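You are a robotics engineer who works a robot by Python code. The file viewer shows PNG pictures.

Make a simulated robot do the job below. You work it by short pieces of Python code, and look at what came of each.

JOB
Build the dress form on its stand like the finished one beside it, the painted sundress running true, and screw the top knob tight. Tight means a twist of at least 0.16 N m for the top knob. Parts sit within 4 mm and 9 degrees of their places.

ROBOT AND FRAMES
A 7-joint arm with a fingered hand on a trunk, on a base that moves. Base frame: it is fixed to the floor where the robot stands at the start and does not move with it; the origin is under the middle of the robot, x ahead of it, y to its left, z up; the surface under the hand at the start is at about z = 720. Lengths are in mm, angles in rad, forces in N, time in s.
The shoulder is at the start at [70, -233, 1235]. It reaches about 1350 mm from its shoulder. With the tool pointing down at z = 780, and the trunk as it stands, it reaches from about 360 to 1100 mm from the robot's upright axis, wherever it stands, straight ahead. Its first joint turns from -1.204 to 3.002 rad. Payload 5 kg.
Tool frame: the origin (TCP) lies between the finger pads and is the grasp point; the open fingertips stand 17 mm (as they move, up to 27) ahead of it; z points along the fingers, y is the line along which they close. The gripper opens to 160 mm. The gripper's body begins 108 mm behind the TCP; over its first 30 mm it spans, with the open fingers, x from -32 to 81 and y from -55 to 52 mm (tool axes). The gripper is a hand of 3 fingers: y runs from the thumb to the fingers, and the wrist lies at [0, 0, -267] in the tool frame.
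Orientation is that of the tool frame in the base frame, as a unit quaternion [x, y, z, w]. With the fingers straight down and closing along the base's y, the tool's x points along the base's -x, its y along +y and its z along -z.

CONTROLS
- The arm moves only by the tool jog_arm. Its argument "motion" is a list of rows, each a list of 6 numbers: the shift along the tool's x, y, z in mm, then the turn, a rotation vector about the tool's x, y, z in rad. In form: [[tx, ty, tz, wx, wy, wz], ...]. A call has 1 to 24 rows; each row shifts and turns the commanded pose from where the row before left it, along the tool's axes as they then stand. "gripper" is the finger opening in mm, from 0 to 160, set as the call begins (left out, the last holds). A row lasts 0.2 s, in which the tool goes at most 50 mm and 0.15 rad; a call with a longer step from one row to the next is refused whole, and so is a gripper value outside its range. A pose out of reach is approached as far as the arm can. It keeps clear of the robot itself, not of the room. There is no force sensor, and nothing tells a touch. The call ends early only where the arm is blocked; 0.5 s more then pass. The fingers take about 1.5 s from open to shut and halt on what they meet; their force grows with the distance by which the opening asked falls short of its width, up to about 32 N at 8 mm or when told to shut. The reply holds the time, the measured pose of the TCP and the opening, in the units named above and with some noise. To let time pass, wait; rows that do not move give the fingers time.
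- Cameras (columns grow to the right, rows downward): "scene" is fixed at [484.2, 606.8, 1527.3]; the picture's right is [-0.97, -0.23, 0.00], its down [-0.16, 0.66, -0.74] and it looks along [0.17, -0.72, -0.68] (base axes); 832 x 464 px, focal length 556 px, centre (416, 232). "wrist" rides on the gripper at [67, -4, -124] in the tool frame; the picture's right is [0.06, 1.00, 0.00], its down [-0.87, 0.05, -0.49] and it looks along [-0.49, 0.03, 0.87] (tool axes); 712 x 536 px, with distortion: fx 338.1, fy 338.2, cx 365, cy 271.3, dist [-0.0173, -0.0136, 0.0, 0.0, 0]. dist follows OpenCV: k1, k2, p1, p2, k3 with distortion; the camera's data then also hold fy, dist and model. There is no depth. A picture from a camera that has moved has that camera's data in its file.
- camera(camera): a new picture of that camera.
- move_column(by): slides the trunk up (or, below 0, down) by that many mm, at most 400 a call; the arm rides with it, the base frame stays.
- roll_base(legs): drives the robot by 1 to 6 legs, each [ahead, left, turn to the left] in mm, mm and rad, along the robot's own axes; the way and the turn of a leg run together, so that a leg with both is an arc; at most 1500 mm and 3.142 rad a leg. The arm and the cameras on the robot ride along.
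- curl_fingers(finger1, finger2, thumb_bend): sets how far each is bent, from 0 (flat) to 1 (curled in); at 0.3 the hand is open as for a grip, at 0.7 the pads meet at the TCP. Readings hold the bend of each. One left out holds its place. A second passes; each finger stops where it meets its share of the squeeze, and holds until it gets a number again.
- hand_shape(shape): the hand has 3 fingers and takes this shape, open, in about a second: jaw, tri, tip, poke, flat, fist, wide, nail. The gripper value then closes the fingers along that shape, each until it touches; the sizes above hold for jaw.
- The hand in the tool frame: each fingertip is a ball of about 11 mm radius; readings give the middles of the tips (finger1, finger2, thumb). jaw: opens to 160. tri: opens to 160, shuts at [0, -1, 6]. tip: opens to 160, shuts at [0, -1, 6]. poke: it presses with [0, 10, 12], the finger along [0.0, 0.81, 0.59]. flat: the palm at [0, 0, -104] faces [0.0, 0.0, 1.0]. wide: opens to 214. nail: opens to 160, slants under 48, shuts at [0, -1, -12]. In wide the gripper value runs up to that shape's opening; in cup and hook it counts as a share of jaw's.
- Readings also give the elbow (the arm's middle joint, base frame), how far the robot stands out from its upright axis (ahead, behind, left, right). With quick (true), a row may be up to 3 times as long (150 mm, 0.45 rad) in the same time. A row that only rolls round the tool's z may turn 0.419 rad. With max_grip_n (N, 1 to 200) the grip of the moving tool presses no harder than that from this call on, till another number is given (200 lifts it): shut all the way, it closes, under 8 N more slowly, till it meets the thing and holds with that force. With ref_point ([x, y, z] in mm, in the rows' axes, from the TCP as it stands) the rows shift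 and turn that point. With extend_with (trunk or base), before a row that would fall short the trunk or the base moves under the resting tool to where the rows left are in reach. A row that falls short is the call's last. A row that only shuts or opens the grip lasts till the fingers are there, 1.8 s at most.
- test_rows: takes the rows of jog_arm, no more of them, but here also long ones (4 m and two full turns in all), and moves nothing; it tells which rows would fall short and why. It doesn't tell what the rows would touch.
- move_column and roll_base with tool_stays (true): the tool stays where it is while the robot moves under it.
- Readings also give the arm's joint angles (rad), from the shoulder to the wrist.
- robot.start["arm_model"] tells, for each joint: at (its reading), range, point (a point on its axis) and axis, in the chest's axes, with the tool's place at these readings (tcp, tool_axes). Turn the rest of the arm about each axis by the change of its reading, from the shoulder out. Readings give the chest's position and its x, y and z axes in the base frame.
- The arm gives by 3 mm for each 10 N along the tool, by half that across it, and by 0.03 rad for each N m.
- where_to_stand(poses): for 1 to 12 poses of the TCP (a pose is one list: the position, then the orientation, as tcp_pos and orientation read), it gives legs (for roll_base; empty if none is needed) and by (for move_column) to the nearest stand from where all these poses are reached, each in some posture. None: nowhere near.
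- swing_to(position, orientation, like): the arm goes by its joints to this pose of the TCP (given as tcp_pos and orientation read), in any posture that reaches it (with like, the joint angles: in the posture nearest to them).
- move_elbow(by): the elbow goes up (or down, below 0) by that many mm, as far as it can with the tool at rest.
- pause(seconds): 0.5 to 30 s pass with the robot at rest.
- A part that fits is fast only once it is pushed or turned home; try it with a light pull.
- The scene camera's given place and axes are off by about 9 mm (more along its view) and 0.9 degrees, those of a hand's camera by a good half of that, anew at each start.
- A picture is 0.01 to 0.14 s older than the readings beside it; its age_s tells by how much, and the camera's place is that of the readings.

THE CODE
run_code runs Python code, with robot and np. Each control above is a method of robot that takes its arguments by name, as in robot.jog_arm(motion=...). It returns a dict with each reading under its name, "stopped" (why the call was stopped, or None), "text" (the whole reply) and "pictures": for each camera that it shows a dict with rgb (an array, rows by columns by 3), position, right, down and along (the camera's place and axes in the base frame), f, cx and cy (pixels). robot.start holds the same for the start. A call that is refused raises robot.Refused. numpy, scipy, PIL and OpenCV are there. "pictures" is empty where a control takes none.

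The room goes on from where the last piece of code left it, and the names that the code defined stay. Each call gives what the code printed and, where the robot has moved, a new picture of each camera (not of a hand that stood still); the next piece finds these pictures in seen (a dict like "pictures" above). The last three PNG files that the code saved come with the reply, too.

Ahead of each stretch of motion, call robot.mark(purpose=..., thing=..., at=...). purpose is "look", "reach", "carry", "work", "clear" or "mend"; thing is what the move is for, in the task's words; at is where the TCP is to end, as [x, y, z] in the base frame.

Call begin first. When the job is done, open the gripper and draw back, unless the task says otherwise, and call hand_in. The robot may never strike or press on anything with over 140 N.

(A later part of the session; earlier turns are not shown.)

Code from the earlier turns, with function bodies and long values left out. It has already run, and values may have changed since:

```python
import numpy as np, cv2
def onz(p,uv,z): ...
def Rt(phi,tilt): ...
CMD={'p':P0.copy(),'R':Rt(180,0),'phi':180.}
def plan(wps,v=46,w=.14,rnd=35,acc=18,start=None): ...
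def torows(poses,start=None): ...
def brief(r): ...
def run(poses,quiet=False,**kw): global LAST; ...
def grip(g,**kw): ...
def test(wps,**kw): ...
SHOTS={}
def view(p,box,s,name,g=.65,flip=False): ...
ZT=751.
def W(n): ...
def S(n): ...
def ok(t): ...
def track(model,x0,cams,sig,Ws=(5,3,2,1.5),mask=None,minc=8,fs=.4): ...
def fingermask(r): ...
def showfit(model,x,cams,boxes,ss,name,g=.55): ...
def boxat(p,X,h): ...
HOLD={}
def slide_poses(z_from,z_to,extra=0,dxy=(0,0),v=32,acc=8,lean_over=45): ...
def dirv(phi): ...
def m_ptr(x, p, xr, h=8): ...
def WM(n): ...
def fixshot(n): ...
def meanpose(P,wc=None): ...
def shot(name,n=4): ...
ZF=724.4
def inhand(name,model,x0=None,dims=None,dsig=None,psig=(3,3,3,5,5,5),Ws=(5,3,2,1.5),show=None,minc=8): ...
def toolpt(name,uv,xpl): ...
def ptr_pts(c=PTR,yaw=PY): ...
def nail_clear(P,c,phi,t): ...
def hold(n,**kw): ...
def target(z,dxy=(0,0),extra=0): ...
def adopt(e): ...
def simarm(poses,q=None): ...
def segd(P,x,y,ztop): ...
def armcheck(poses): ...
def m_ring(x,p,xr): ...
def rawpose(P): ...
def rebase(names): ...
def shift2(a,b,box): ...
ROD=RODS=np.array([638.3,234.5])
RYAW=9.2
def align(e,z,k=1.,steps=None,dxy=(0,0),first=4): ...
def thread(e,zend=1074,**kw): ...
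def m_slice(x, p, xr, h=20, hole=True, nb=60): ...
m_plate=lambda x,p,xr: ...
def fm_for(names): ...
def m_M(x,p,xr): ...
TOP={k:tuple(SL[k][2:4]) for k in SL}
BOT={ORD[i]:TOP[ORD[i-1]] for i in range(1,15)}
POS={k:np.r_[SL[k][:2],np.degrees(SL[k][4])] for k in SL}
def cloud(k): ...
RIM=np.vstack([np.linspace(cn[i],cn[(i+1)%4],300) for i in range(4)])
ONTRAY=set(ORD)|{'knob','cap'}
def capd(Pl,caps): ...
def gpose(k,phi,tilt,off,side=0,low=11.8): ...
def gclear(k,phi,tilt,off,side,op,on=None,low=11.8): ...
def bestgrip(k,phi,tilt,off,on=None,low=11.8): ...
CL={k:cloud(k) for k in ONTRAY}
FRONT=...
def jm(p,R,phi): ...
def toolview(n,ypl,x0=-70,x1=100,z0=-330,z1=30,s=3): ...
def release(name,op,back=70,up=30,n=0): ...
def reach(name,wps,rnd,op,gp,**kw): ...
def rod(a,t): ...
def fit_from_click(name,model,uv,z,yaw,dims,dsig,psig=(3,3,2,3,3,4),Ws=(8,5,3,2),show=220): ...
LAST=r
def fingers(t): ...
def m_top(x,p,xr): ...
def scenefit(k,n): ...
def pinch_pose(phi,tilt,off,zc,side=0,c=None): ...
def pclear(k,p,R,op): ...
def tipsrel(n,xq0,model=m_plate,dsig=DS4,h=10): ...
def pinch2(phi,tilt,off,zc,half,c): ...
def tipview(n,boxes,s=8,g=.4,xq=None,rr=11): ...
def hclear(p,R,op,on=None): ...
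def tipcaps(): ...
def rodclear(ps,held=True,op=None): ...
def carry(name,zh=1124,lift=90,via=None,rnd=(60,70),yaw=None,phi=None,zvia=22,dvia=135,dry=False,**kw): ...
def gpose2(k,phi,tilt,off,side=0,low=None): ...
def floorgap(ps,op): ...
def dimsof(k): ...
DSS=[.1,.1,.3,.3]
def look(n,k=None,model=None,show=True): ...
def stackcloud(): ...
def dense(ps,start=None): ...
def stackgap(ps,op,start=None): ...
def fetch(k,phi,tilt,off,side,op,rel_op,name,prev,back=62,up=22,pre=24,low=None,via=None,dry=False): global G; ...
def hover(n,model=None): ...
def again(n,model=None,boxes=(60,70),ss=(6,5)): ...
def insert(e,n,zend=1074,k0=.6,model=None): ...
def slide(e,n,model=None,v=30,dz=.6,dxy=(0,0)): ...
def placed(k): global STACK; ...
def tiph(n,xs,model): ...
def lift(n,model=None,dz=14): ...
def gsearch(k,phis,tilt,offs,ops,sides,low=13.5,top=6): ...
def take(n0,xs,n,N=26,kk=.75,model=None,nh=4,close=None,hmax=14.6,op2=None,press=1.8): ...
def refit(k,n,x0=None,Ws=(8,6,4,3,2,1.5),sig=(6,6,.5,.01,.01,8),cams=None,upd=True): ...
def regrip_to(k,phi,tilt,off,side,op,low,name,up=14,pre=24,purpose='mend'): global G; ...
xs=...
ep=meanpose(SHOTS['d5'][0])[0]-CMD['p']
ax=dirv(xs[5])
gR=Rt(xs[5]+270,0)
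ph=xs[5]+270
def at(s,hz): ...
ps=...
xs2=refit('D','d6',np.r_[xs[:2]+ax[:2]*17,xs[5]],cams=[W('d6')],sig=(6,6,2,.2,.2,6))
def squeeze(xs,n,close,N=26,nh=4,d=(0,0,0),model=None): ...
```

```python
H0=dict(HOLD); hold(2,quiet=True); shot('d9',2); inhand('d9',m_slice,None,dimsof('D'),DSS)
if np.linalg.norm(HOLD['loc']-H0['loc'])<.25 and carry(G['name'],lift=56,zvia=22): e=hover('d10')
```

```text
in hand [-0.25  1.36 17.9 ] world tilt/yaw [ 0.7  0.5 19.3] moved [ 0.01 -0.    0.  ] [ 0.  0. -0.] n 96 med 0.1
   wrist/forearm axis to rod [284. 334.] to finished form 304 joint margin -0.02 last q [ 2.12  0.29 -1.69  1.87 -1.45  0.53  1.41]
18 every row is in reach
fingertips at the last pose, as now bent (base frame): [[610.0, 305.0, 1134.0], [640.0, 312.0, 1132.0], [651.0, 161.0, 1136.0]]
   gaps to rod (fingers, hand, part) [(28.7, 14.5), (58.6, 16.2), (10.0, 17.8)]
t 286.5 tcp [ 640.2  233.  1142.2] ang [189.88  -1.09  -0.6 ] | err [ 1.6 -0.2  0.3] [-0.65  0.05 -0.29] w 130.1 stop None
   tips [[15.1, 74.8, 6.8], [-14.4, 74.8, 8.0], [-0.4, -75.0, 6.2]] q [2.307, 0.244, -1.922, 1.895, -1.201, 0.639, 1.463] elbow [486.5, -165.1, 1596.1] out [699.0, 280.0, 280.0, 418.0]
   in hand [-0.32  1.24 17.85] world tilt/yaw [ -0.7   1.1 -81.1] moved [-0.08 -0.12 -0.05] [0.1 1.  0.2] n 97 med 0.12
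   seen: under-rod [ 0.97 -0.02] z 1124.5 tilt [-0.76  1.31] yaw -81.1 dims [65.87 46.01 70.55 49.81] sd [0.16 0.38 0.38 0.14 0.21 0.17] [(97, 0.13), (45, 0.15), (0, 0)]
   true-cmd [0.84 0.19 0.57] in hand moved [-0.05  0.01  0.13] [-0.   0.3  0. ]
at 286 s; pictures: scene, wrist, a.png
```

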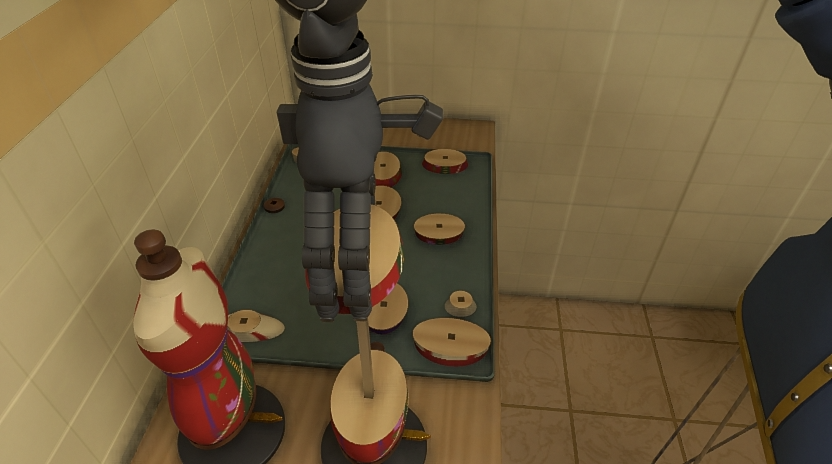

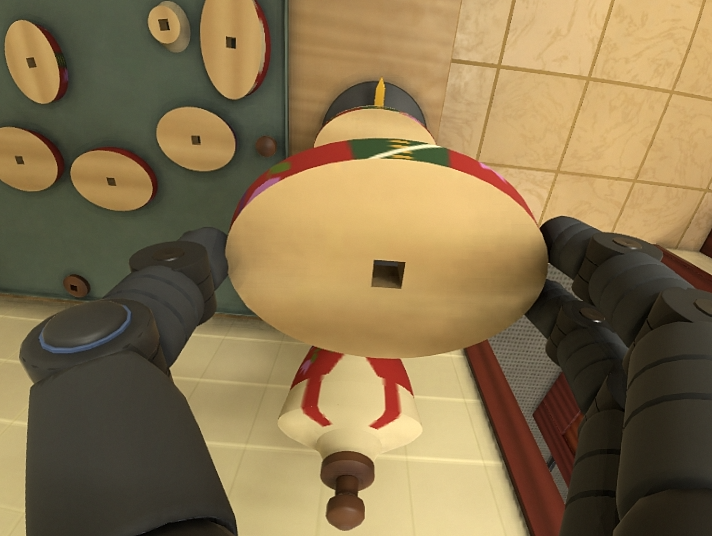

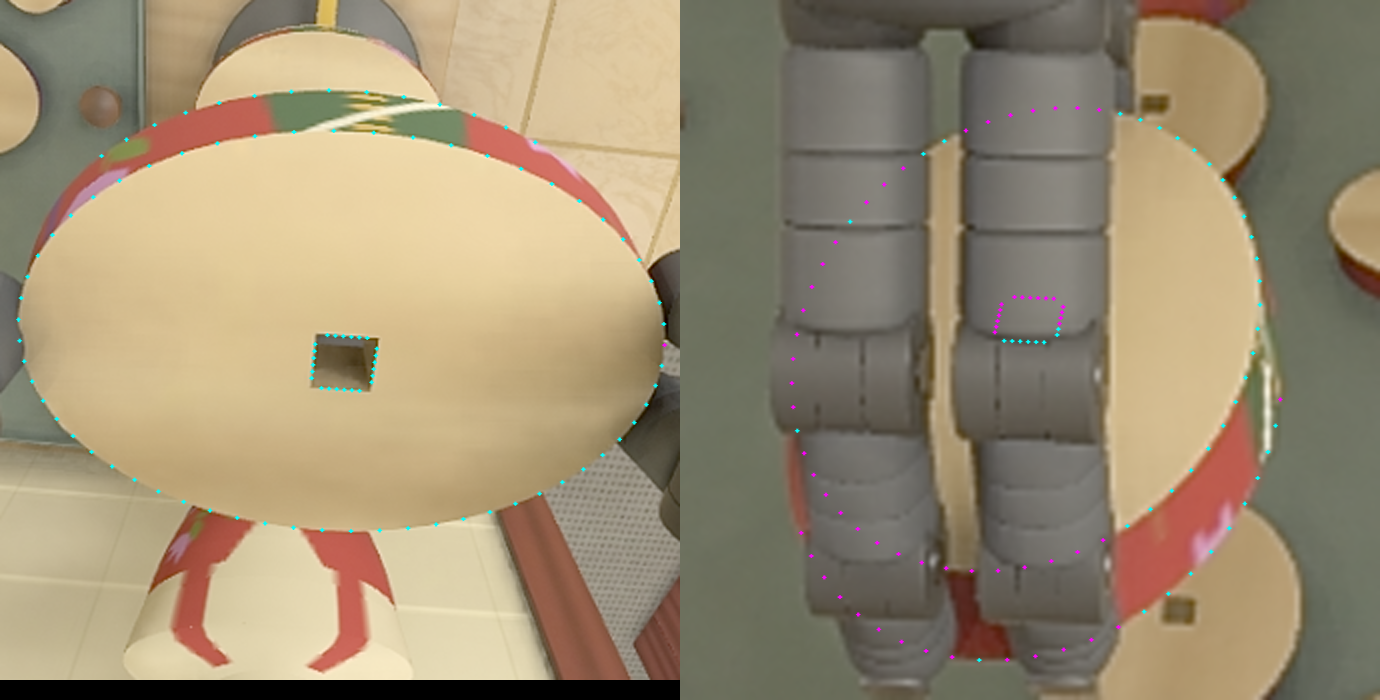

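```python
e=insert(e,'d11')
```

```text
seen: under-rod [-0.42  0.42] z 1103.3 tilt [ 0.1  -0.02] yaw -81.1 dims [65.87 46.04 70.53 49.78] sd [0.16 0.36 0.39 0.14 0.21 0.16] [(96, 0.11), (56, 0.22), (0, 0)]
   true-cmd [ 0.05  0.68 -0.29] in hand moved [-0.01 -0.19  0.05] [ 0.  -0.   0.1]
t 289.3 tcp [ 637.9  233.1 1091. ] ang [190.55   0.22  -0.14] | err [-0.1  0.3 -1.3] [-0.44  0.1  -0.14] w 129.7 stop None
   tips [[15.1, 74.8, 6.8], [-14.4, 74.8, 8.0], [-0.4, -75.0, 6.2]] q [2.244, 0.251, -1.936, 1.948, -1.161, 0.531, 1.504] elbow [511.8, -169.0, 1571.0] out [693.0, 280.0, 280.0, 423.0]
   seen: under-rod [ 0.27 -0.01] z 1073.8 tilt [-0.    0.02] yaw -80.5 dims [65.93 46.02 70.63 49.85] sd [0.16 0.37 0.4  0.17 0.24 0.19] [(93, 0.17), (57, 0.32), (0, 0)]
   true-cmd [ 0.44  0.57 -0.33] in hand moved [0.11 0.06 0.06] [-0.2 -0.1 -0.2]
   on the rod: True
at 289 s; pictures: scene, wrist, a.png
```

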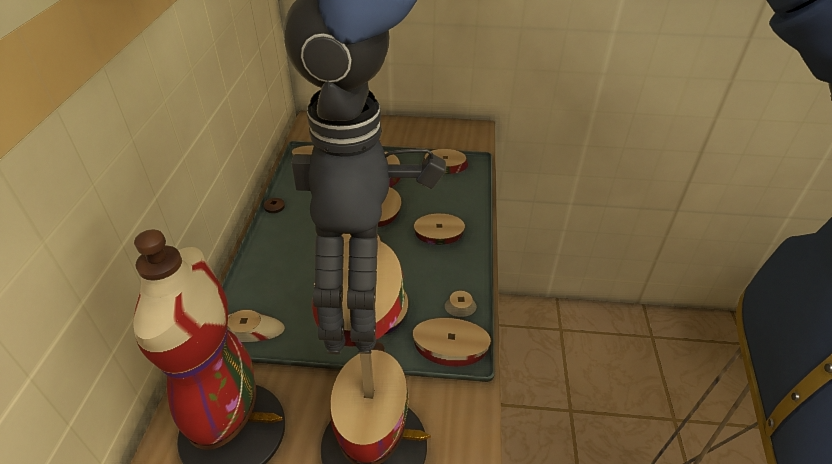

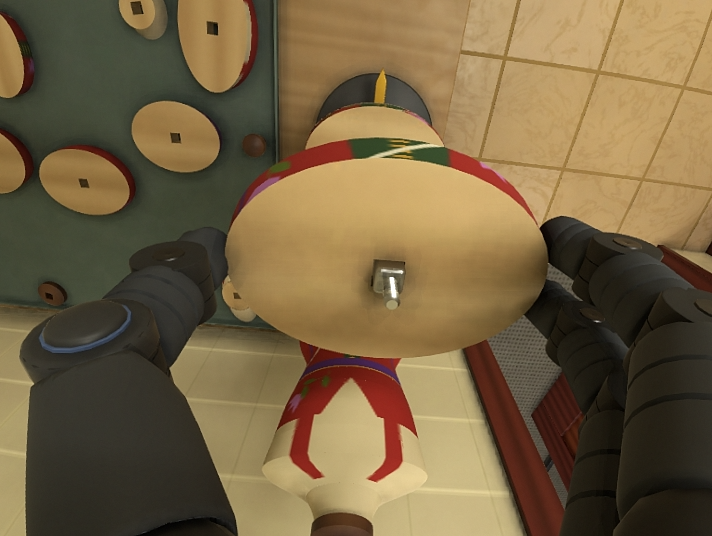

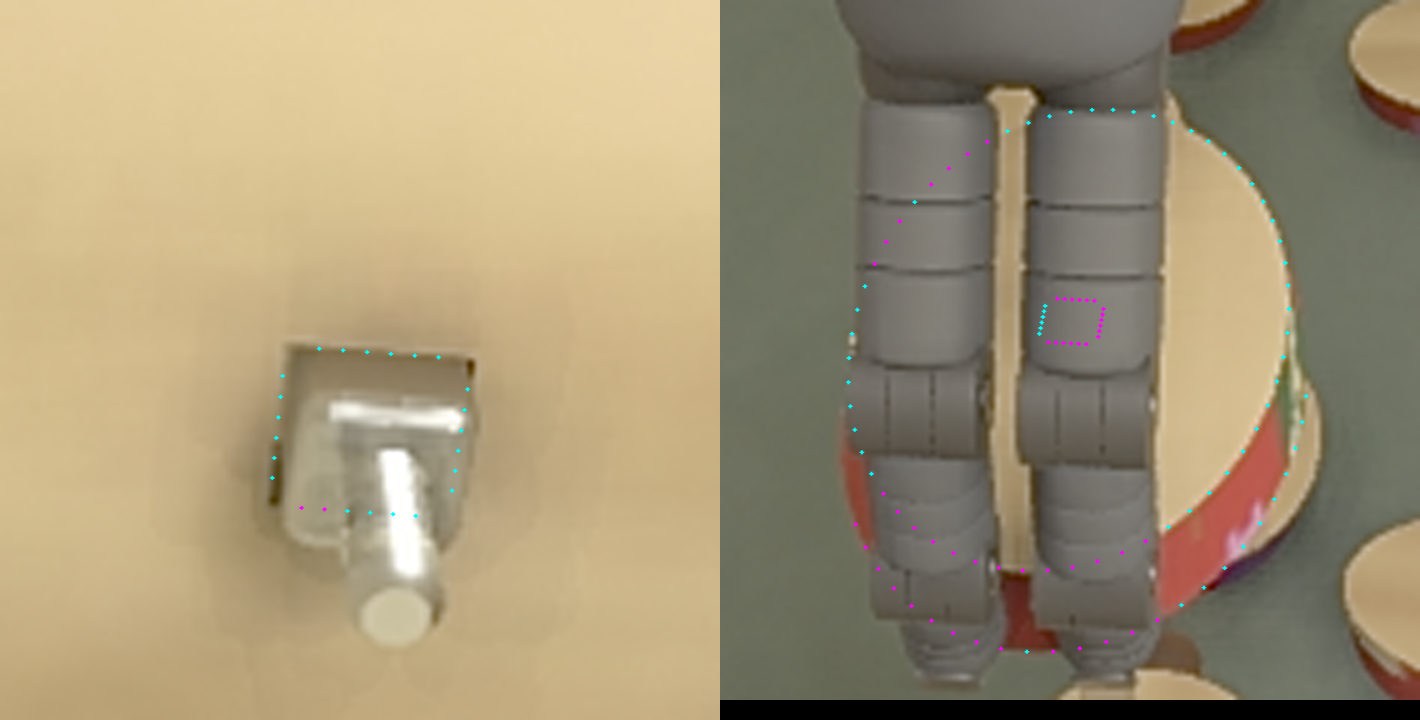

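```python
adopt(e); zl=1115+6-104-HOLD['loc'][2]; print(zl)
ps=slide_poses(e['b'][2],zl,v=26); run(ps); grip(146,quiet=True); hold(2); shot('d12',4)
def stackfit(n,k,z,show=True):
    model=m_M if k=='M' else m_slice; cams=[W(n),S(n)]
    xs,inf=track(model,np.r_[ROD,z,0,0,99.2,dimsof(k)],cams,np.r_[1,1,4,2,2,2,DSS],Ws=(6,4,3,2,1.5),mask=fingermask(LAST)); print('   top of',k,xs[:6].round(2),inf['n'],inf['med'])
    if show: showfit(model,xs,cams,[boxat(cams[0],xs[:3],120),boxat(cams[1],xs[:3],60)],[3,6],'a.png')
    return xs
_=stackfit('d12','D',891.5)
```

```text
998.9173884841191
t 290.7 tcp [ 638.   232.5 1017. ] ang [190.55   0.1   -0.12] | err [ 0.  -0.3 -0.3] [-0.45  0.21 -0.14] w 129.4 stop None
   tips [[15.1, 74.8, 6.8], [-14.4, 74.8, 8.0], [-0.4, -75.0, 6.2]] q [2.159, 0.236, -1.979, 1.977, -1.114, 0.419, 1.538] elbow [537.4, -160.5, 1529.2] out [692.0, 280.0, 280.0, 419.0]
t 292.5 tcp [ 638.2  232.3 1017. ] ang [190.67   0.22  -0.14] | err [ 0.2 -0.5 -0.3] [-0.44  0.1  -0.03] w 146.0 stop None
   tips [[15.3, 83.1, 7.3], [-15.0, 82.8, 6.9], [-0.3, -84.7, 5.2]] q [2.159, 0.236, -1.981, 1.977, -1.114, 0.417, 1.536] elbow [537.4, -160.2, 1529.8] out [692.0, 280.0, 280.0, 419.0]
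   top of D [637.92 234.5  890.26  -0.03   0.2   95.93] 159 0.21
at 293 s; pictures: scene, wrist, a.png
```

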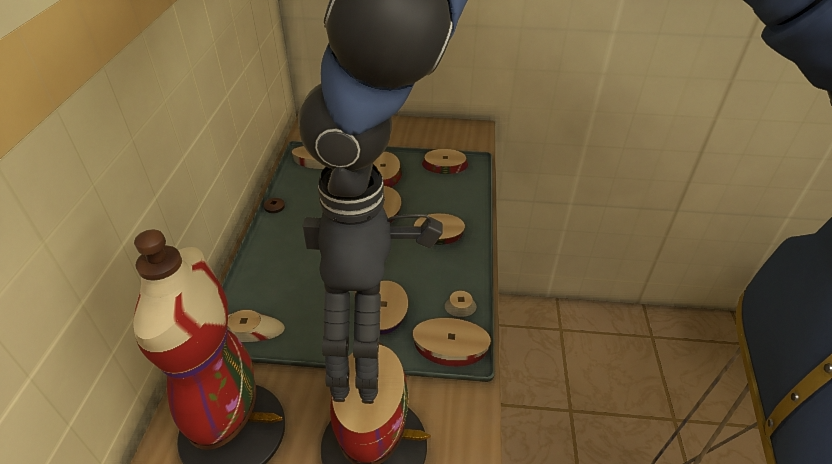

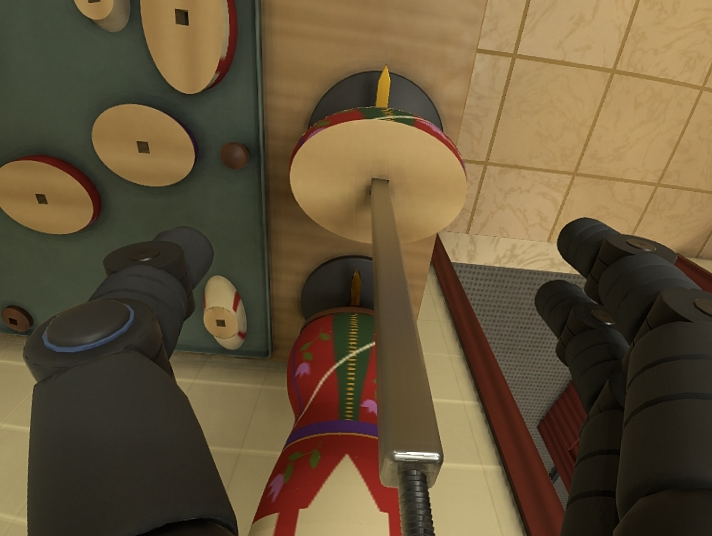

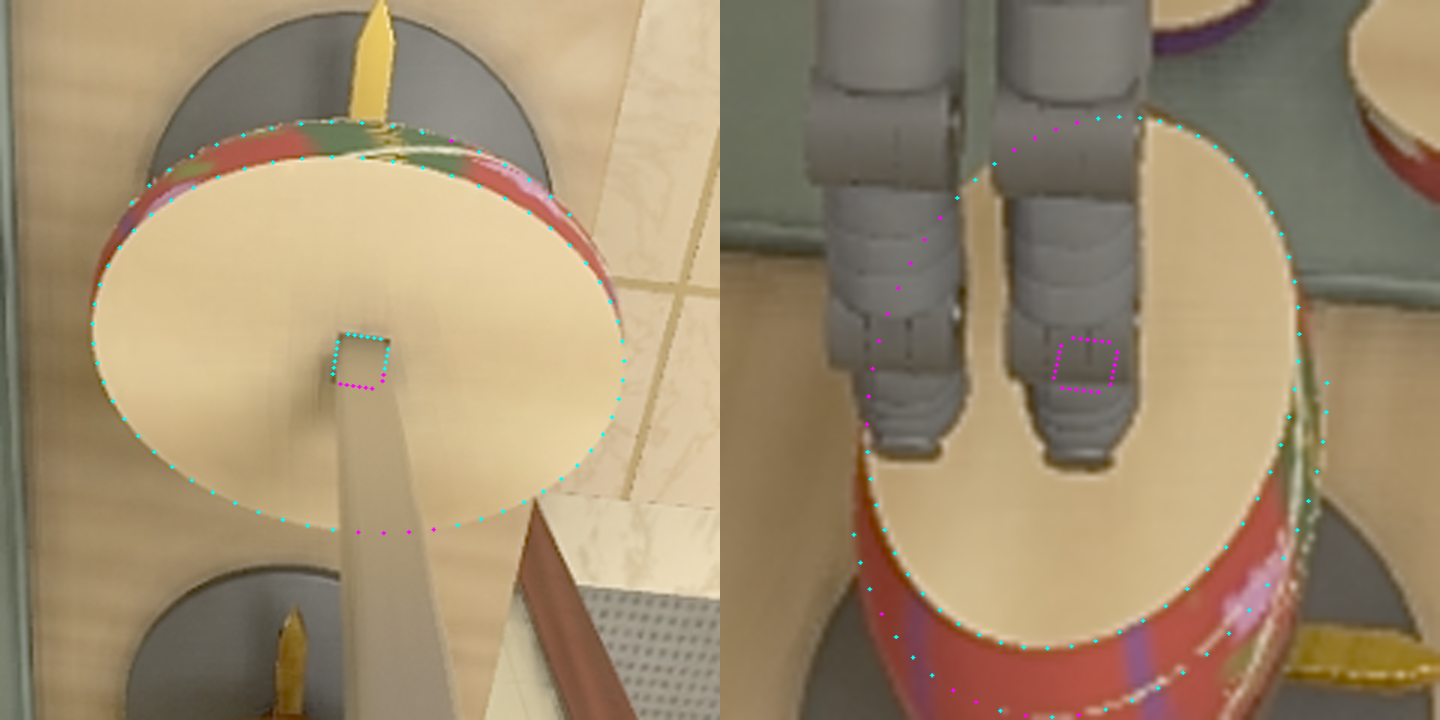

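```python
placed('D'); STACK=890.3
via=[(np.array([590.,110,1005]),Rt(208,0),208)]
def fetch2(k,phi,tilt,off,side,op,name,prev,first,via=None,pre=24,low=None,dry=False,rnd0=28):
    """the hand is already open at the stand: one flowing way to just above slice k"""
    global G
    gp,gR=gpose2(k,phi,tilt,off,side,low); G=dict(k=k,phi=phi,tilt=tilt,off=off,side=side,op=op,low=low,name=name); print('   grip gaps',hclear(gp,gR,op+2))
    d=first[0][:2]-gp[:2]; d/=np.linalg.norm(d); dph=phi-CMD['phi']
    wps=[first]+(via or [])+[(gp+np.r_[d*40,pre+40],Rt(phi-dph*.06,tilt),phi-dph*.06),(gp+[0,0,pre],gR,phi)]
    ps=plan(wps,rnd=[rnd0]+[70]*len(via or [])+[35],acc=14); armcheck(ps); rc=[rodclear(ps,held=False,op=o_) for o_ in (op,LAST['width'])]; sg=stackgap(ps,op)+[99]; fg=floorgap(ps,op)
    print('   rows',len(ps),'gaps to rod',[r_[:2] for r_ in rc],'to tray things',fg,'to stack',min(sg))
    sub=[ps[i] for i in np.unique(np.linspace(0,len(ps)-1,min(24,len(ps))).round().astype(int))]; t=robot.test_rows(motion=torows(sub)); print('  ',t['text'].split('\n')[0])
    if dry or not ok(t) or min(r_[j][0] for r_ in rc for j in (0,1))<4 or fg[0]<3 or min(sg)<3: print('NOT RUN'); return None
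    robot.mark(purpose='reach',thing=name,at=gp.tolist()); return run(ps,gripper=op)
first=(CMD['p']+dirv(190)*62+[0,0,8],CMD['R'],CMD['phi'])
if fetch2('F',284.6,0,0,0,96,'slice F (fifth)','slice D',first,via,low=12.3): xs=look('f1')
```

```text
grip gaps {'F': 5.7, 'A': 22.8, 'J': 34.2}
   wrist/forearm axis to rod [172. 263.] to finished form 252 joint margin -0.09 last q [ 1.99  0.81 -2.66  1.41 -0.84  0.4  -1.24]
   rows 20 gaps to rod [[(38.6, 0.8), (5.6, 0.0)], [(45.7, 3.5), (5.6, 0.0)]] to tray things (13.9, 'F', 19) to stack 98
   every row is in reach
t 297.6 tcp [ 812.5 -439.6  770.6] ang [284.54  -0.37   0.29] | err [-1.9 -1.9  3.7] [-0.43  0.19 -0.06] w 95.6 stop None
   tips [[15.7, 57.6, 7.2], [-14.7, 58.2, 7.2], [0.5, -59.6, 5.3]] q [1.784, 0.958, -2.176, 1.365, -1.176, 0.194, -1.415] elbow [413.3, -504.2, 1291.5] out [907.0, 280.0, 280.0, 775.0]
   seen [ 816.13 -436.87  743.07    0.14    0.01  104.29   57.24   40.59   65.77   45.68] shift [ 1.7  0.8 -1.4] 98 0.09 pose-cmd [-1.54 -1.15  2.27]
at 298 s; pictures: scene, wrist, a.png
```

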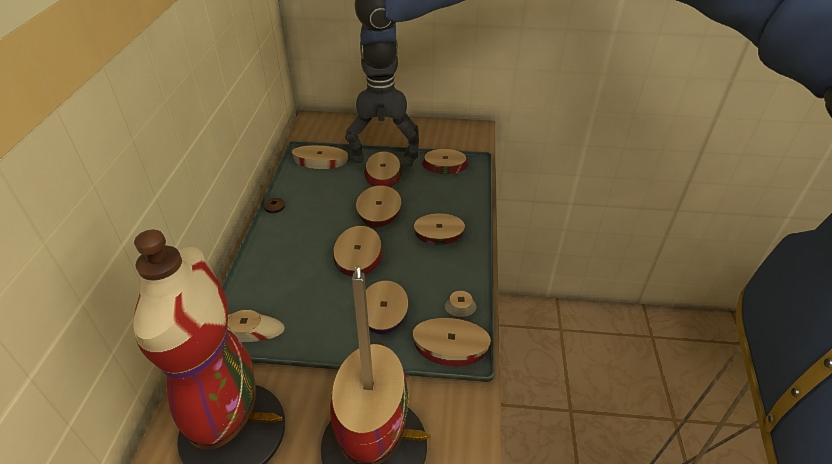

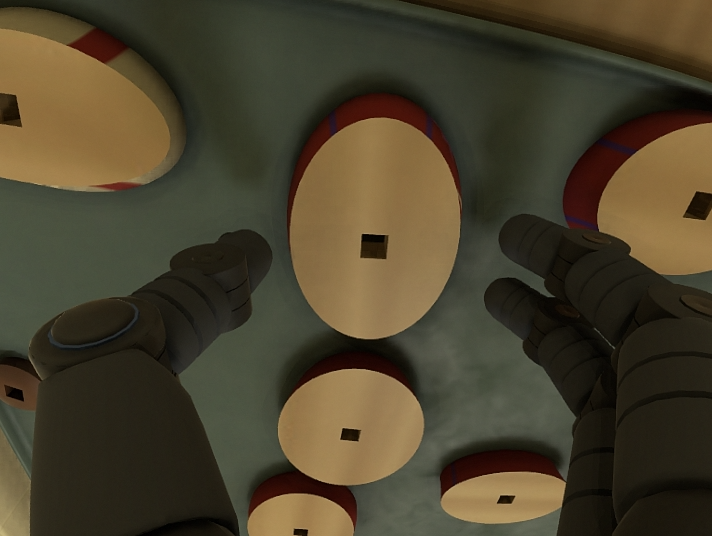

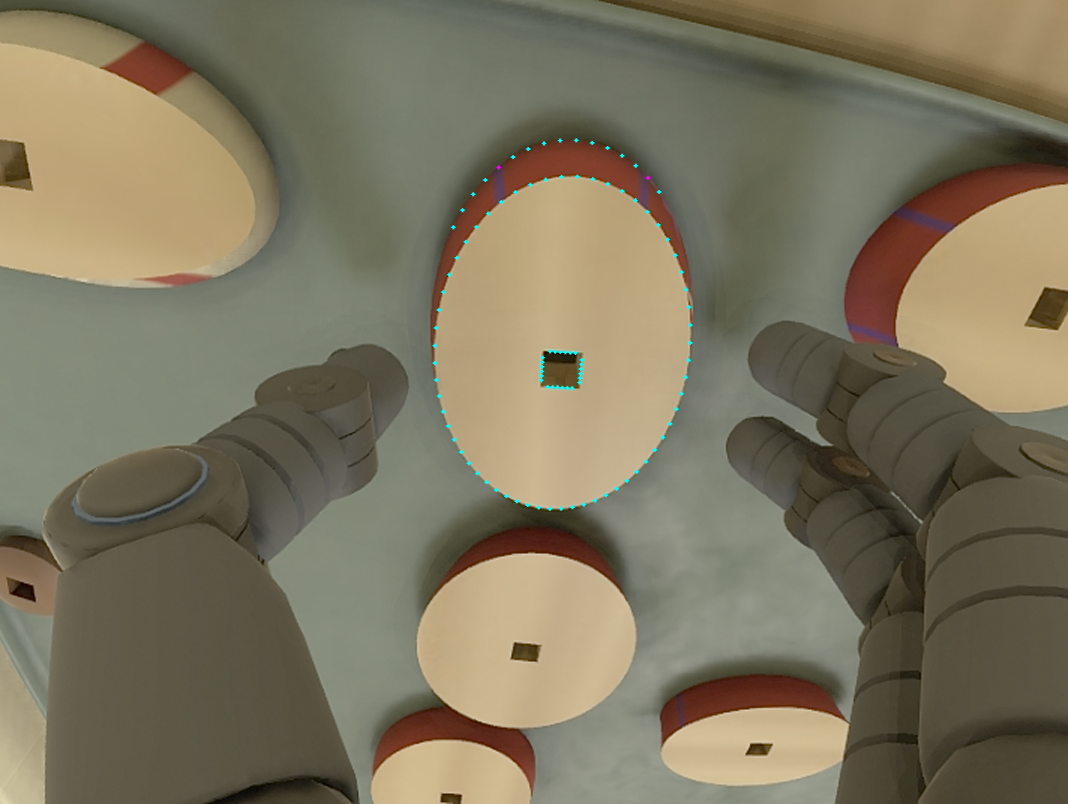

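```python
xh=take('f1',xs,'f2',N=30,nh=5,press=1.0,kk=.85)
if xh is not None: good=lift('f3',dz=6.5); _=tipsrel('f3',xh,m_slice,DSS,20); brief(LAST)
```

```text
tips before closing [[-14.9, 58.3, 12.8], [15.1, 59.0, 12.6], [0.6, -58.9, 13.0]] 98 0.08
t 300.7 tcp [ 815.6 -437.5  742.3] ang [284.54  -0.35   0.45] | err [-1.8 -1.6  3.8] [-0.45  0.35 -0.06] w 77.7 stop None
   tips [[15.4, 49.4, 6.6], [-15.2, 50.0, 6.0], [-0.2, -50.6, 4.2]] q [1.738, 0.942, -2.173, 1.337, -1.143, 0.188, -1.417] elbow [426.2, -496.2, 1275.2] out [909.0, 280.0, 280.0, 770.0]
   in hand [ 0.09  0.15 17.79] world tilt/yaw [  0.3  -0.3 104.3]  n 99 med 0.08
f2 [ 815.84 -436.96  743.1     0.27   -0.26  104.34] 99 0.08 tcp rel [ 0.26 -0.38 17.74] ang [180.18  -0.47   0.74] tips [[-15.3, 49.1, 11.9], [15.3, 49.7, 12.3], [0.6, -50.9, 12.9]]
   wanted yaw 99.2 99.1
   in hand [ 0.    0.19 18.  ] world tilt/yaw [  0.5  -0.5 104.3] moved [-0.09  0.04  0.2 ] [ 0.1 -0.2  0. ] n 99 med 0.09
   held: True w 77.7 top z 749.3
f3 [ 816.39 -439.37  749.39    6.21    0.73  103.04] 93 0.11 tcp rel [ 2.66 -0.43 17.6 ] ang [181.42  -6.48   1.15] tips [[-14.6, 48.6, 13.8], [15.8, 50.1, 10.9], [3.6, -50.9, 12.4]]
t 301.6 tcp [ 815.4 -438.   748.8] ang [284.54  -0.37   0.29] | err [-2.  -2.1  3.8] [-0.43  0.19 -0.06] w 77.7 stop None
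   tips [[15.4, 49.4, 6.6], [-15.2, 50.0, 6.0], [-0.2, -50.6, 4.2]] q [1.747, 0.948, -2.169, 1.344, -1.15, 0.187, -1.417] elbow [420.5, -498.9, 1279.0] out [908.0, 280.0, 280.0, 771.0]
at 302 s; pictures: scene, wrist, a.png
```

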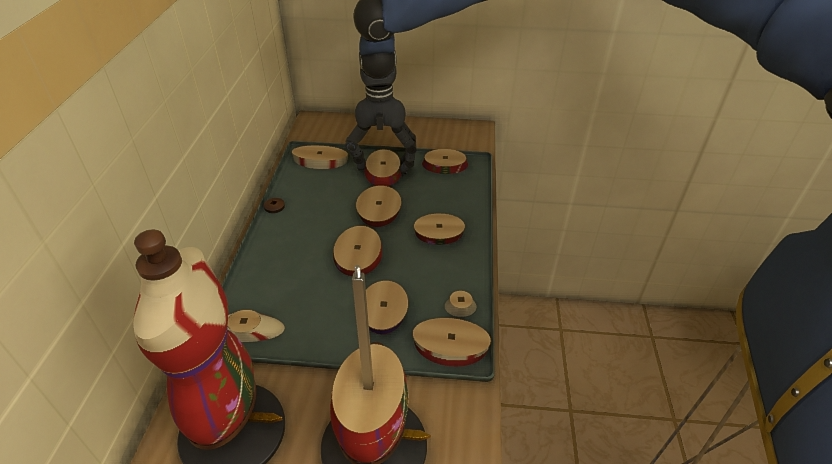

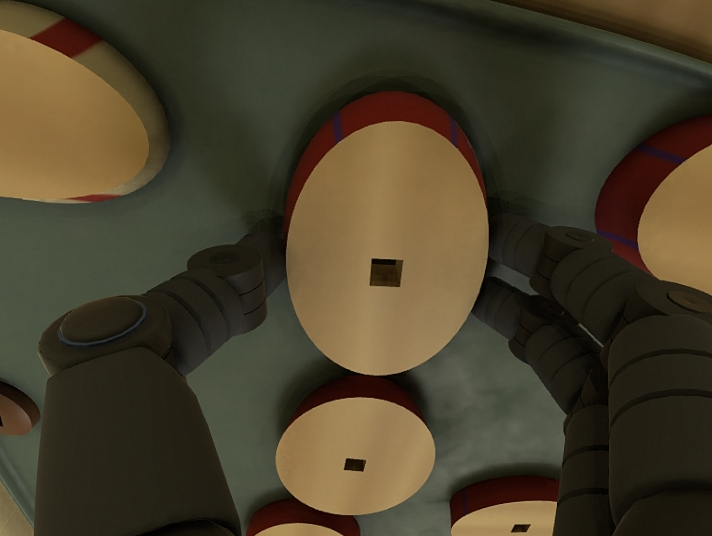

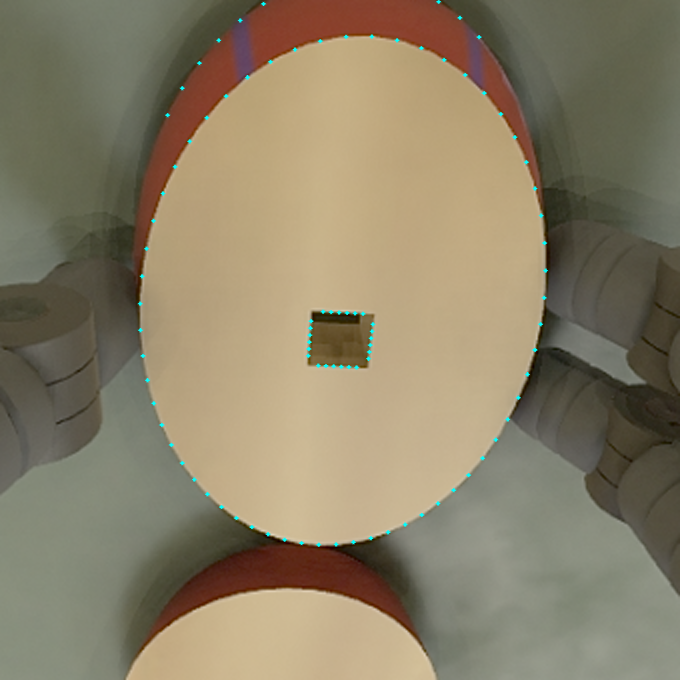

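```python
H0=dict(HOLD); run([(CMD['p']+[0,0,z],CMD['R'],CMD['phi']) for z in (2,6,10,12)],quiet=True); shot('f4',2); inhand('f4',m_slice,None,dimsof('F'),DSS)
if np.linalg.norm(HOLD['loc']-H0['loc'])<.25 and carry(G['name'],lift=56,zvia=20,v=42): e=hover('f5')
```

```text
in hand [ 0.    0.19 17.99] world tilt/yaw [  0.5  -0.5 104.3] moved [ 0. -0. -0.] [ 0.  0. -0.] n 99 med 0.09
   wrist/forearm axis to rod [294. 378.] to finished form 304 joint margin -0.05 last q [ 2.12  0.27 -1.68  1.86 -1.47  0.53 -0.15]
23 every row is in reach
fingertips at the last pose, as now bent (base frame): [[591.0, 214.0, 1136.0], [586.0, 243.0, 1136.0], [689.0, 245.0, 1136.0]]
   gaps to rod (fingers, hand, part) [(41.0, 22.8), (60.8, 22.8), (10.0, 22.8)]
t 307.8 tcp [ 637.9  234.2 1141.4] ang [279.07  -1.07   0.9 ] | err [-0.8 -0.6 -0.6] [-0.39 -0.06 -0.32] w 77.4 stop None
   tips [[15.4, 49.4, 6.6], [-15.2, 50.0, 6.0], [0.7, -49.8, 3.5]] q [2.299, 0.237, -1.911, 1.895, -1.22, 0.63, -0.091] elbow [490.4, -161.3, 1593.4] out [731.0, 280.0, 280.0, 413.0]
   in hand [-0.17  0.18 18.26] world tilt/yaw [-0.5  0.1 99. ] moved [-0.17 -0.01  0.26] [-0.1  0.1 -0.1] n 94 med 0.1
   seen: under-rod [-1.15  0.18] z 1123.2 tilt [-0.8  -0.02] yaw 99.1 dims [57.31 40.63 65.89 45.9 ] sd [0.14 0.32 0.34 0.12 0.17 0.14] [(95, 0.09), (106, 0.08), (0, 0)]
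   true-cmd [-1.12  0.14 -0.51] in hand moved [-0.01 -0.01  0.01] [ 0.1  0.2 -0.1]
at 308 s; pictures: scene, wrist, a.png
```

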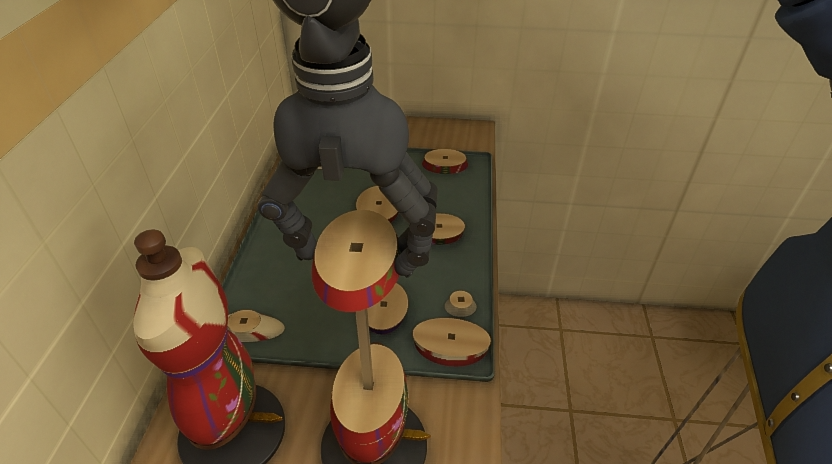

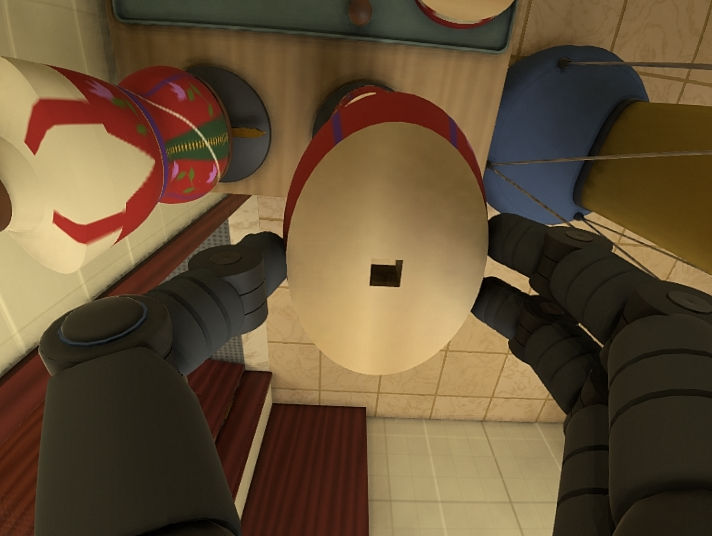

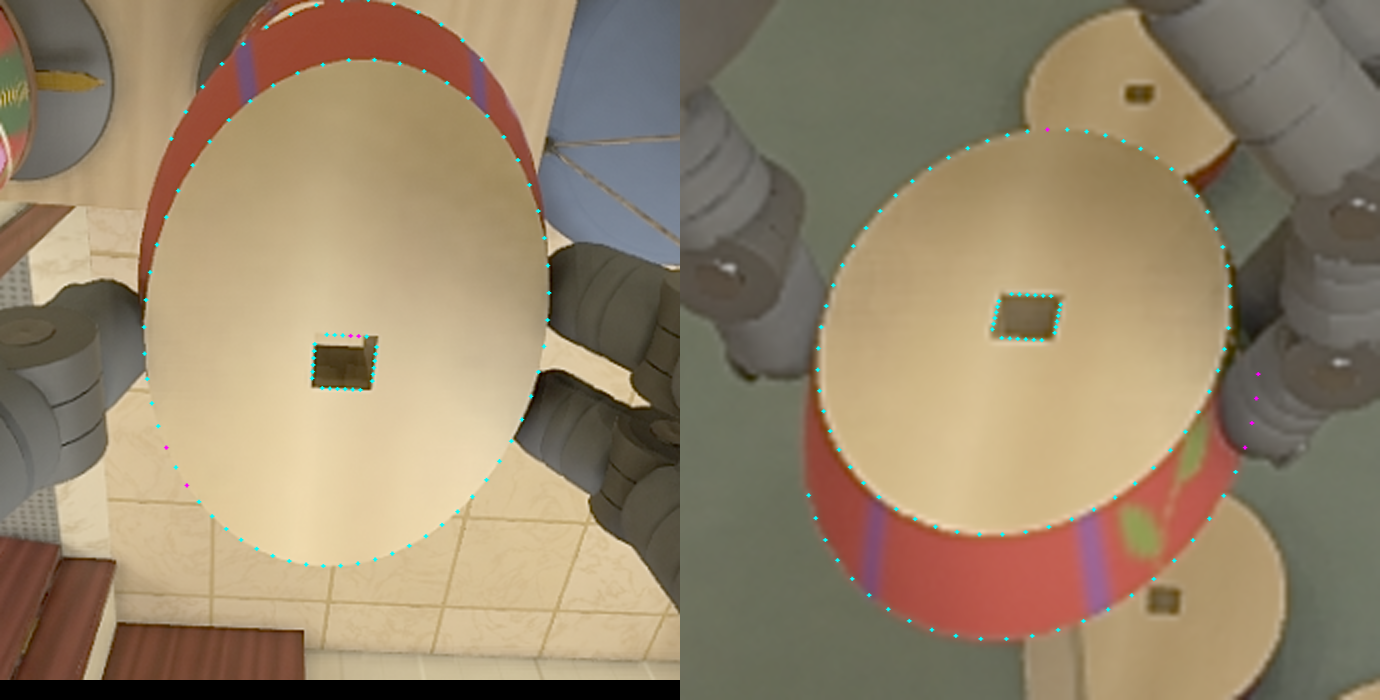

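```python
def letslide(e,op,n):
    adopt(e); zl=max(1115+6-104-HOLD['loc'][2],STACK+.3)
    run(slide_poses(e['b'][2],zl,v=26),quiet=True); robot.mark(purpose='clear',thing=G['name'],at=CMD['p'].tolist()); grip(op); shot(n,4); return stackfit(n,G['k'],STACK+20)
e=insert(e,'f6')
if e.get('on'): xt=letslide(e,96,'f7')
```

```text
seen: under-rod [0.28 1.07] z 1102.7 tilt [0.03 0.26] yaw 99.0 dims [57.29 40.62 65.9  45.91] sd [0.14 0.31 0.35 0.12 0.17 0.14] [(94, 0.09), (107, 0.1), (0, 0)]
   true-cmd [-0.32  1.16 -1.62] in hand moved [-0.01  0.    0.03] [-0.  -0.1  0. ]
t 311.5 tcp [ 639.3  234.4 1092.9] ang [279.33  -0.49   0.93] | err [ 0.3  0.8 -0.7] [-0.38  0.25 -0.18] w 77.4 stop None
   tips [[15.4, 49.4, 6.6], [-15.2, 50.0, 6.0], [0.7, -49.8, 3.5]] q [2.241, 0.243, -1.932, 1.93, -1.176, 0.552, -0.059] elbow [514.3, -162.4, 1568.1] out [733.0, 280.0, 280.0, 418.0]
   seen: under-rod [-0.14  0.3 ] z 1074.0 tilt [-0.01  0.05] yaw 99.3 dims [57.25 40.63 65.9  45.92] sd [0.14 0.31 0.37 0.13 0.18 0.14] [(98, 0.1), (102, 0.08), (0, 0)]
   true-cmd [-0.38  1.25 -1.22] in hand moved [-0.01  0.01  0.08] [-0.  -0.1 -0. ]
   on the rod: True
t 314.3 tcp [ 638.   234.4 1016.6] ang [279.33  -0.49   0.93] | err [-1.   0.8 -1.6] [-0.38  0.25 -0.18] w 94.0 stop None
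   tips [[15.1, 58.0, 5.6], [-14.9, 57.9, 6.2], [0.4, -60.1, 5.2]] q [2.15, 0.232, -1.972, 1.962, -1.131, 0.435, -0.028] elbow [541.0, -157.8, 1526.1] out [735.0, 280.0, 280.0, 416.0]
   top of F [638.17 234.68 910.98  -0.22  -0.52  99.71] 191 0.18
at 314 s; pictures: scene, wrist, a.png
```

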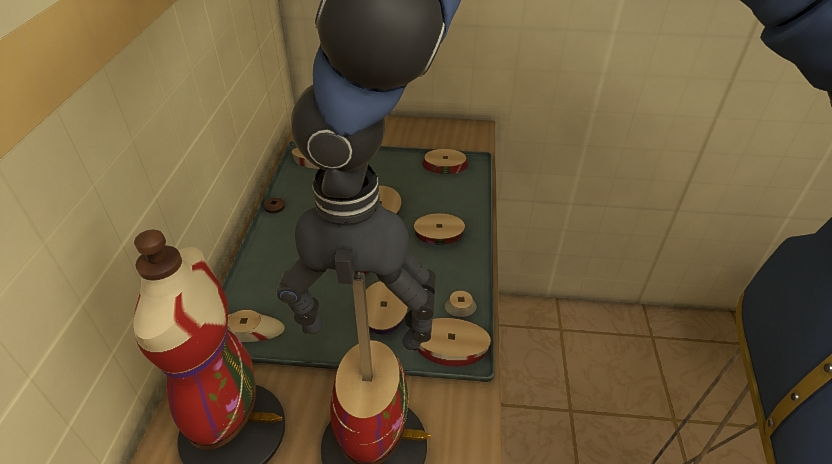

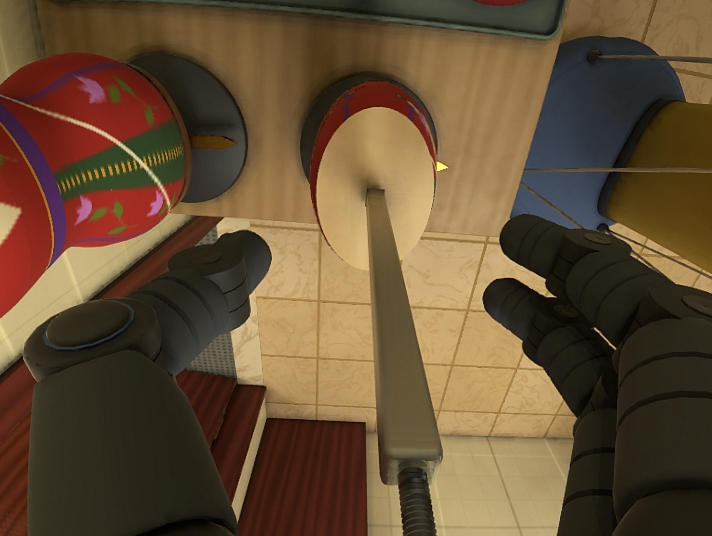

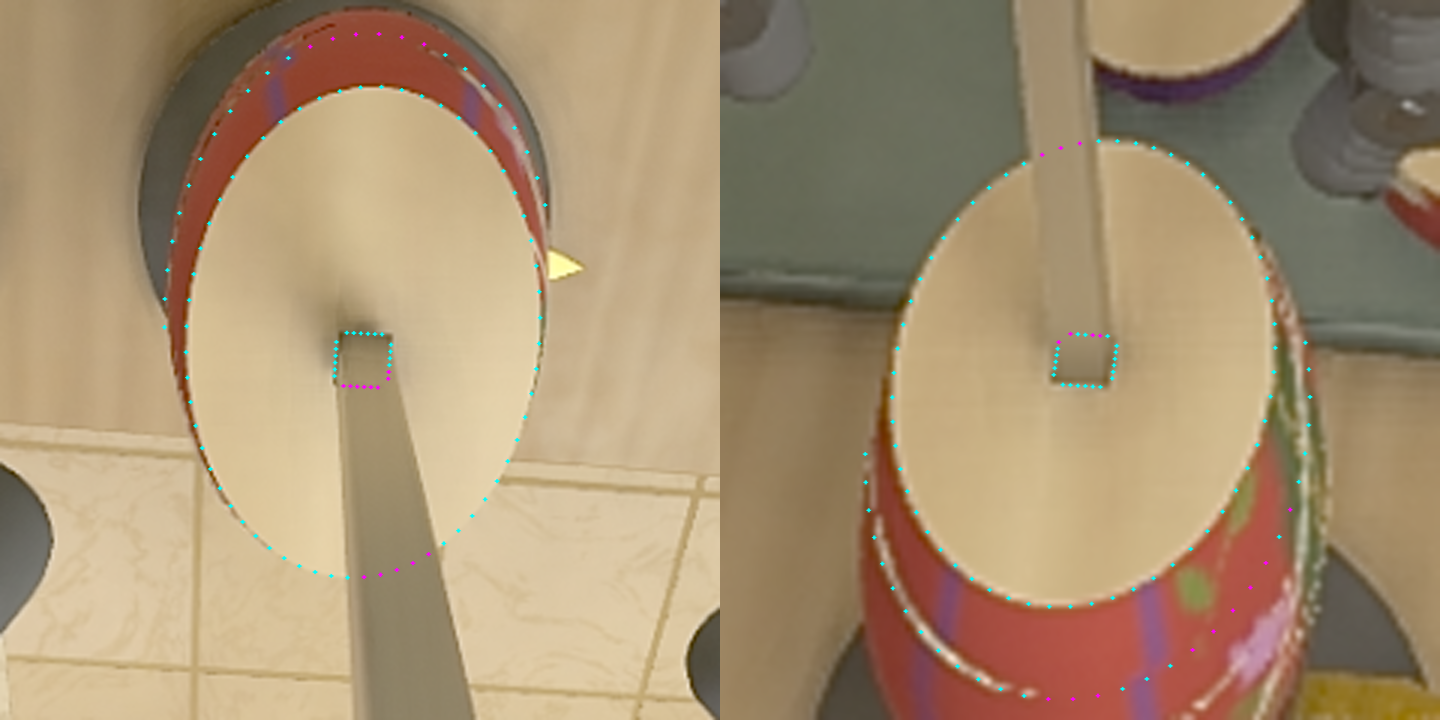

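```python
placed('F'); STACK=910.8
gsearch('A',(191.6,),0,(0,),(84,86,88),(-2,0,2),top=3)
first=(CMD['p']+dirv(279)*70+[0,0,6],CMD['R'],CMD['phi'])
if fetch2('A',191.6,0,0,0,86,'slice A (sixth)','slice F',first,None,low=12.3): xs=look('a1')
```

```text
(0.46, 191.6, 0, 88, -2, 4.9, {'rim': 0.5})
(-0.44, 191.6, 0, 86, -2, 4.0, {'rim': -0.4})
(-1.1, 191.6, 0, 88, 0, 5.5, {'rim': -1.1})
   grip gaps {'rim': -1.9, 'A': 5.4}
   wrist/forearm axis to rod [172. 260.] to finished form 235 joint margin 0.12 last q [ 2.02  1.19 -2.44  1.62 -1.11  0.14  0.18]
   rows 20 gaps to rod [[(34.6, 0.8), (6.3, 0.0)], [(38.6, 0.8), (6.3, 0.0)]] to tray things (12.9, 'A', 19) to stack 90
   every row is in reach
t 318.9 tcp [ 670.6 -506.3  770. ] ang [191.36  -0.16  -0.44] | err [-4.2 -1.5  3.1] [-0.47  0.07 -0.24] w 85.3 stop None
   tips [[14.9, 52.9, 5.9], [-14.7, 53.5, 6.7], [-0.8, -54.9, 4.6]] q [1.916, 1.239, -2.251, 1.628, -1.215, 0.077, 0.169] elbow [273.7, -586.3, 1282.5] out [730.0, 280.0, 280.0, 849.0]
   seen [ 676.64 -505.01  743.72    0.02   -0.1    11.63   50.83   36.93   57.12   40.41] shift [ 1.8  -0.17 -0.75] 98 0.06 pose-cmd [-2.59 -0.45  1.76]
at 319 s; pictures: scene, wrist, a.png
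```

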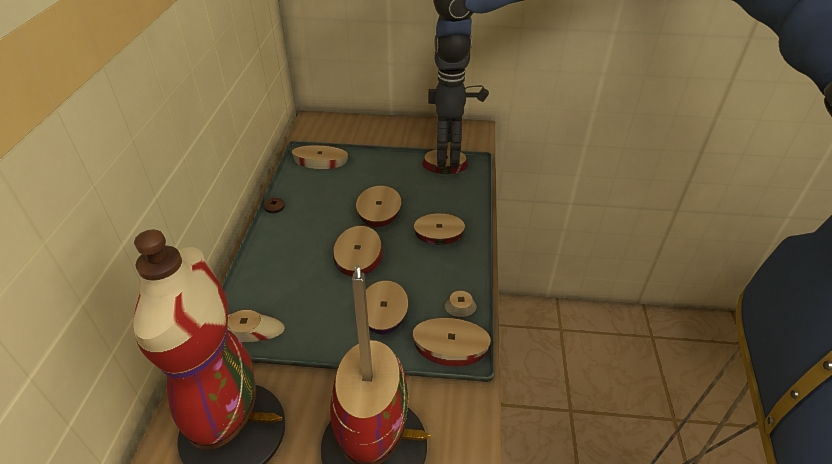

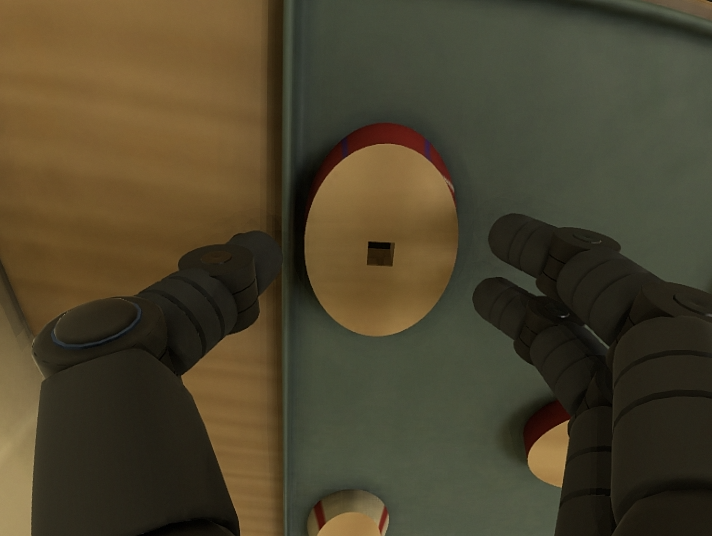

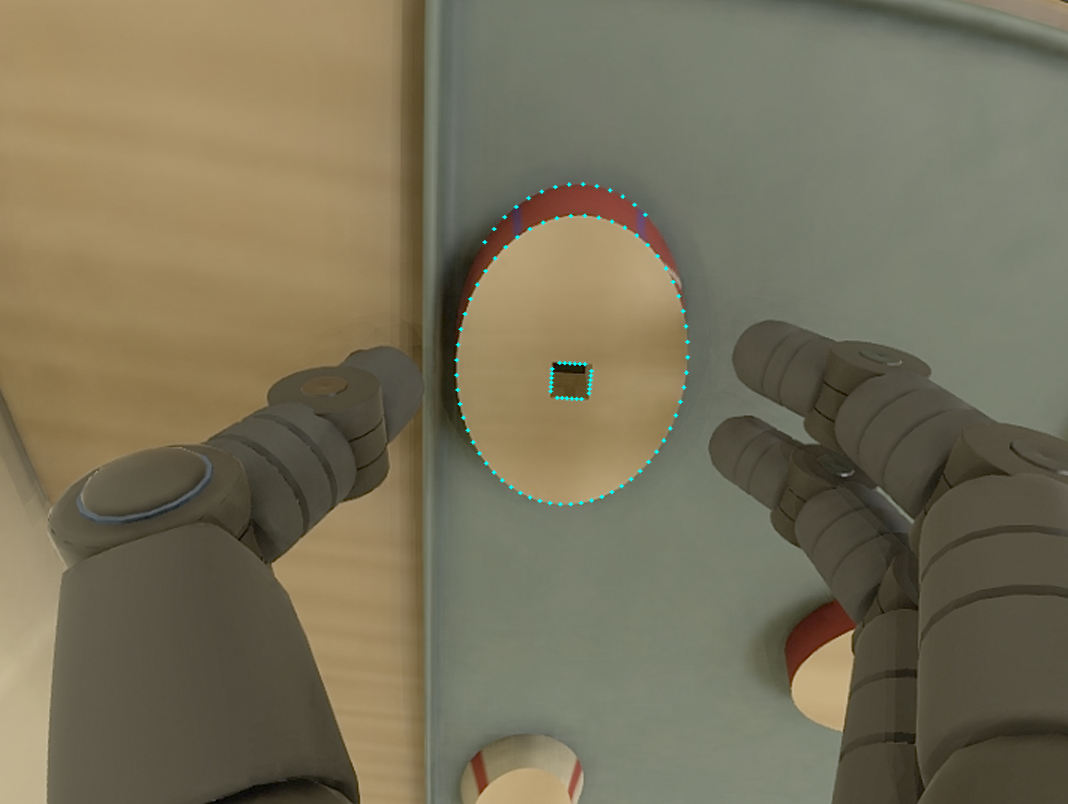

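```python
w=W('a1'); POS['A']=xs[[0,1,5]].copy(); CL['A']=cloud('A'); uy=dirv(xs[5]+90)
for px,z in ((283.5,732),(289,732),(294,732),(297,ZF)):
    X=onz(w,np.array([[px,400.]]),z+xs[2]-ZT).reshape(-1); print(px,z,((X-xs[:3])@uy).round(1),((X-xs[:3])@dirv(xs[5])).round(1))
print('RIM model',((RIM[np.argmin(np.linalg.norm(RIM[:,:2]-xs[:2],axis=1))]-xs[:3])@uy).round(1))
view(w,(240,150,360,430),4,'a.png',.5)
```

```text
283.5 732 -57.1 121.9
289 732 -53.3 121.7
294 732 -49.9 121.4
297 724.4 -49.6 130.4
RIM model -46.8
at 319 s; pictures: a.png
```

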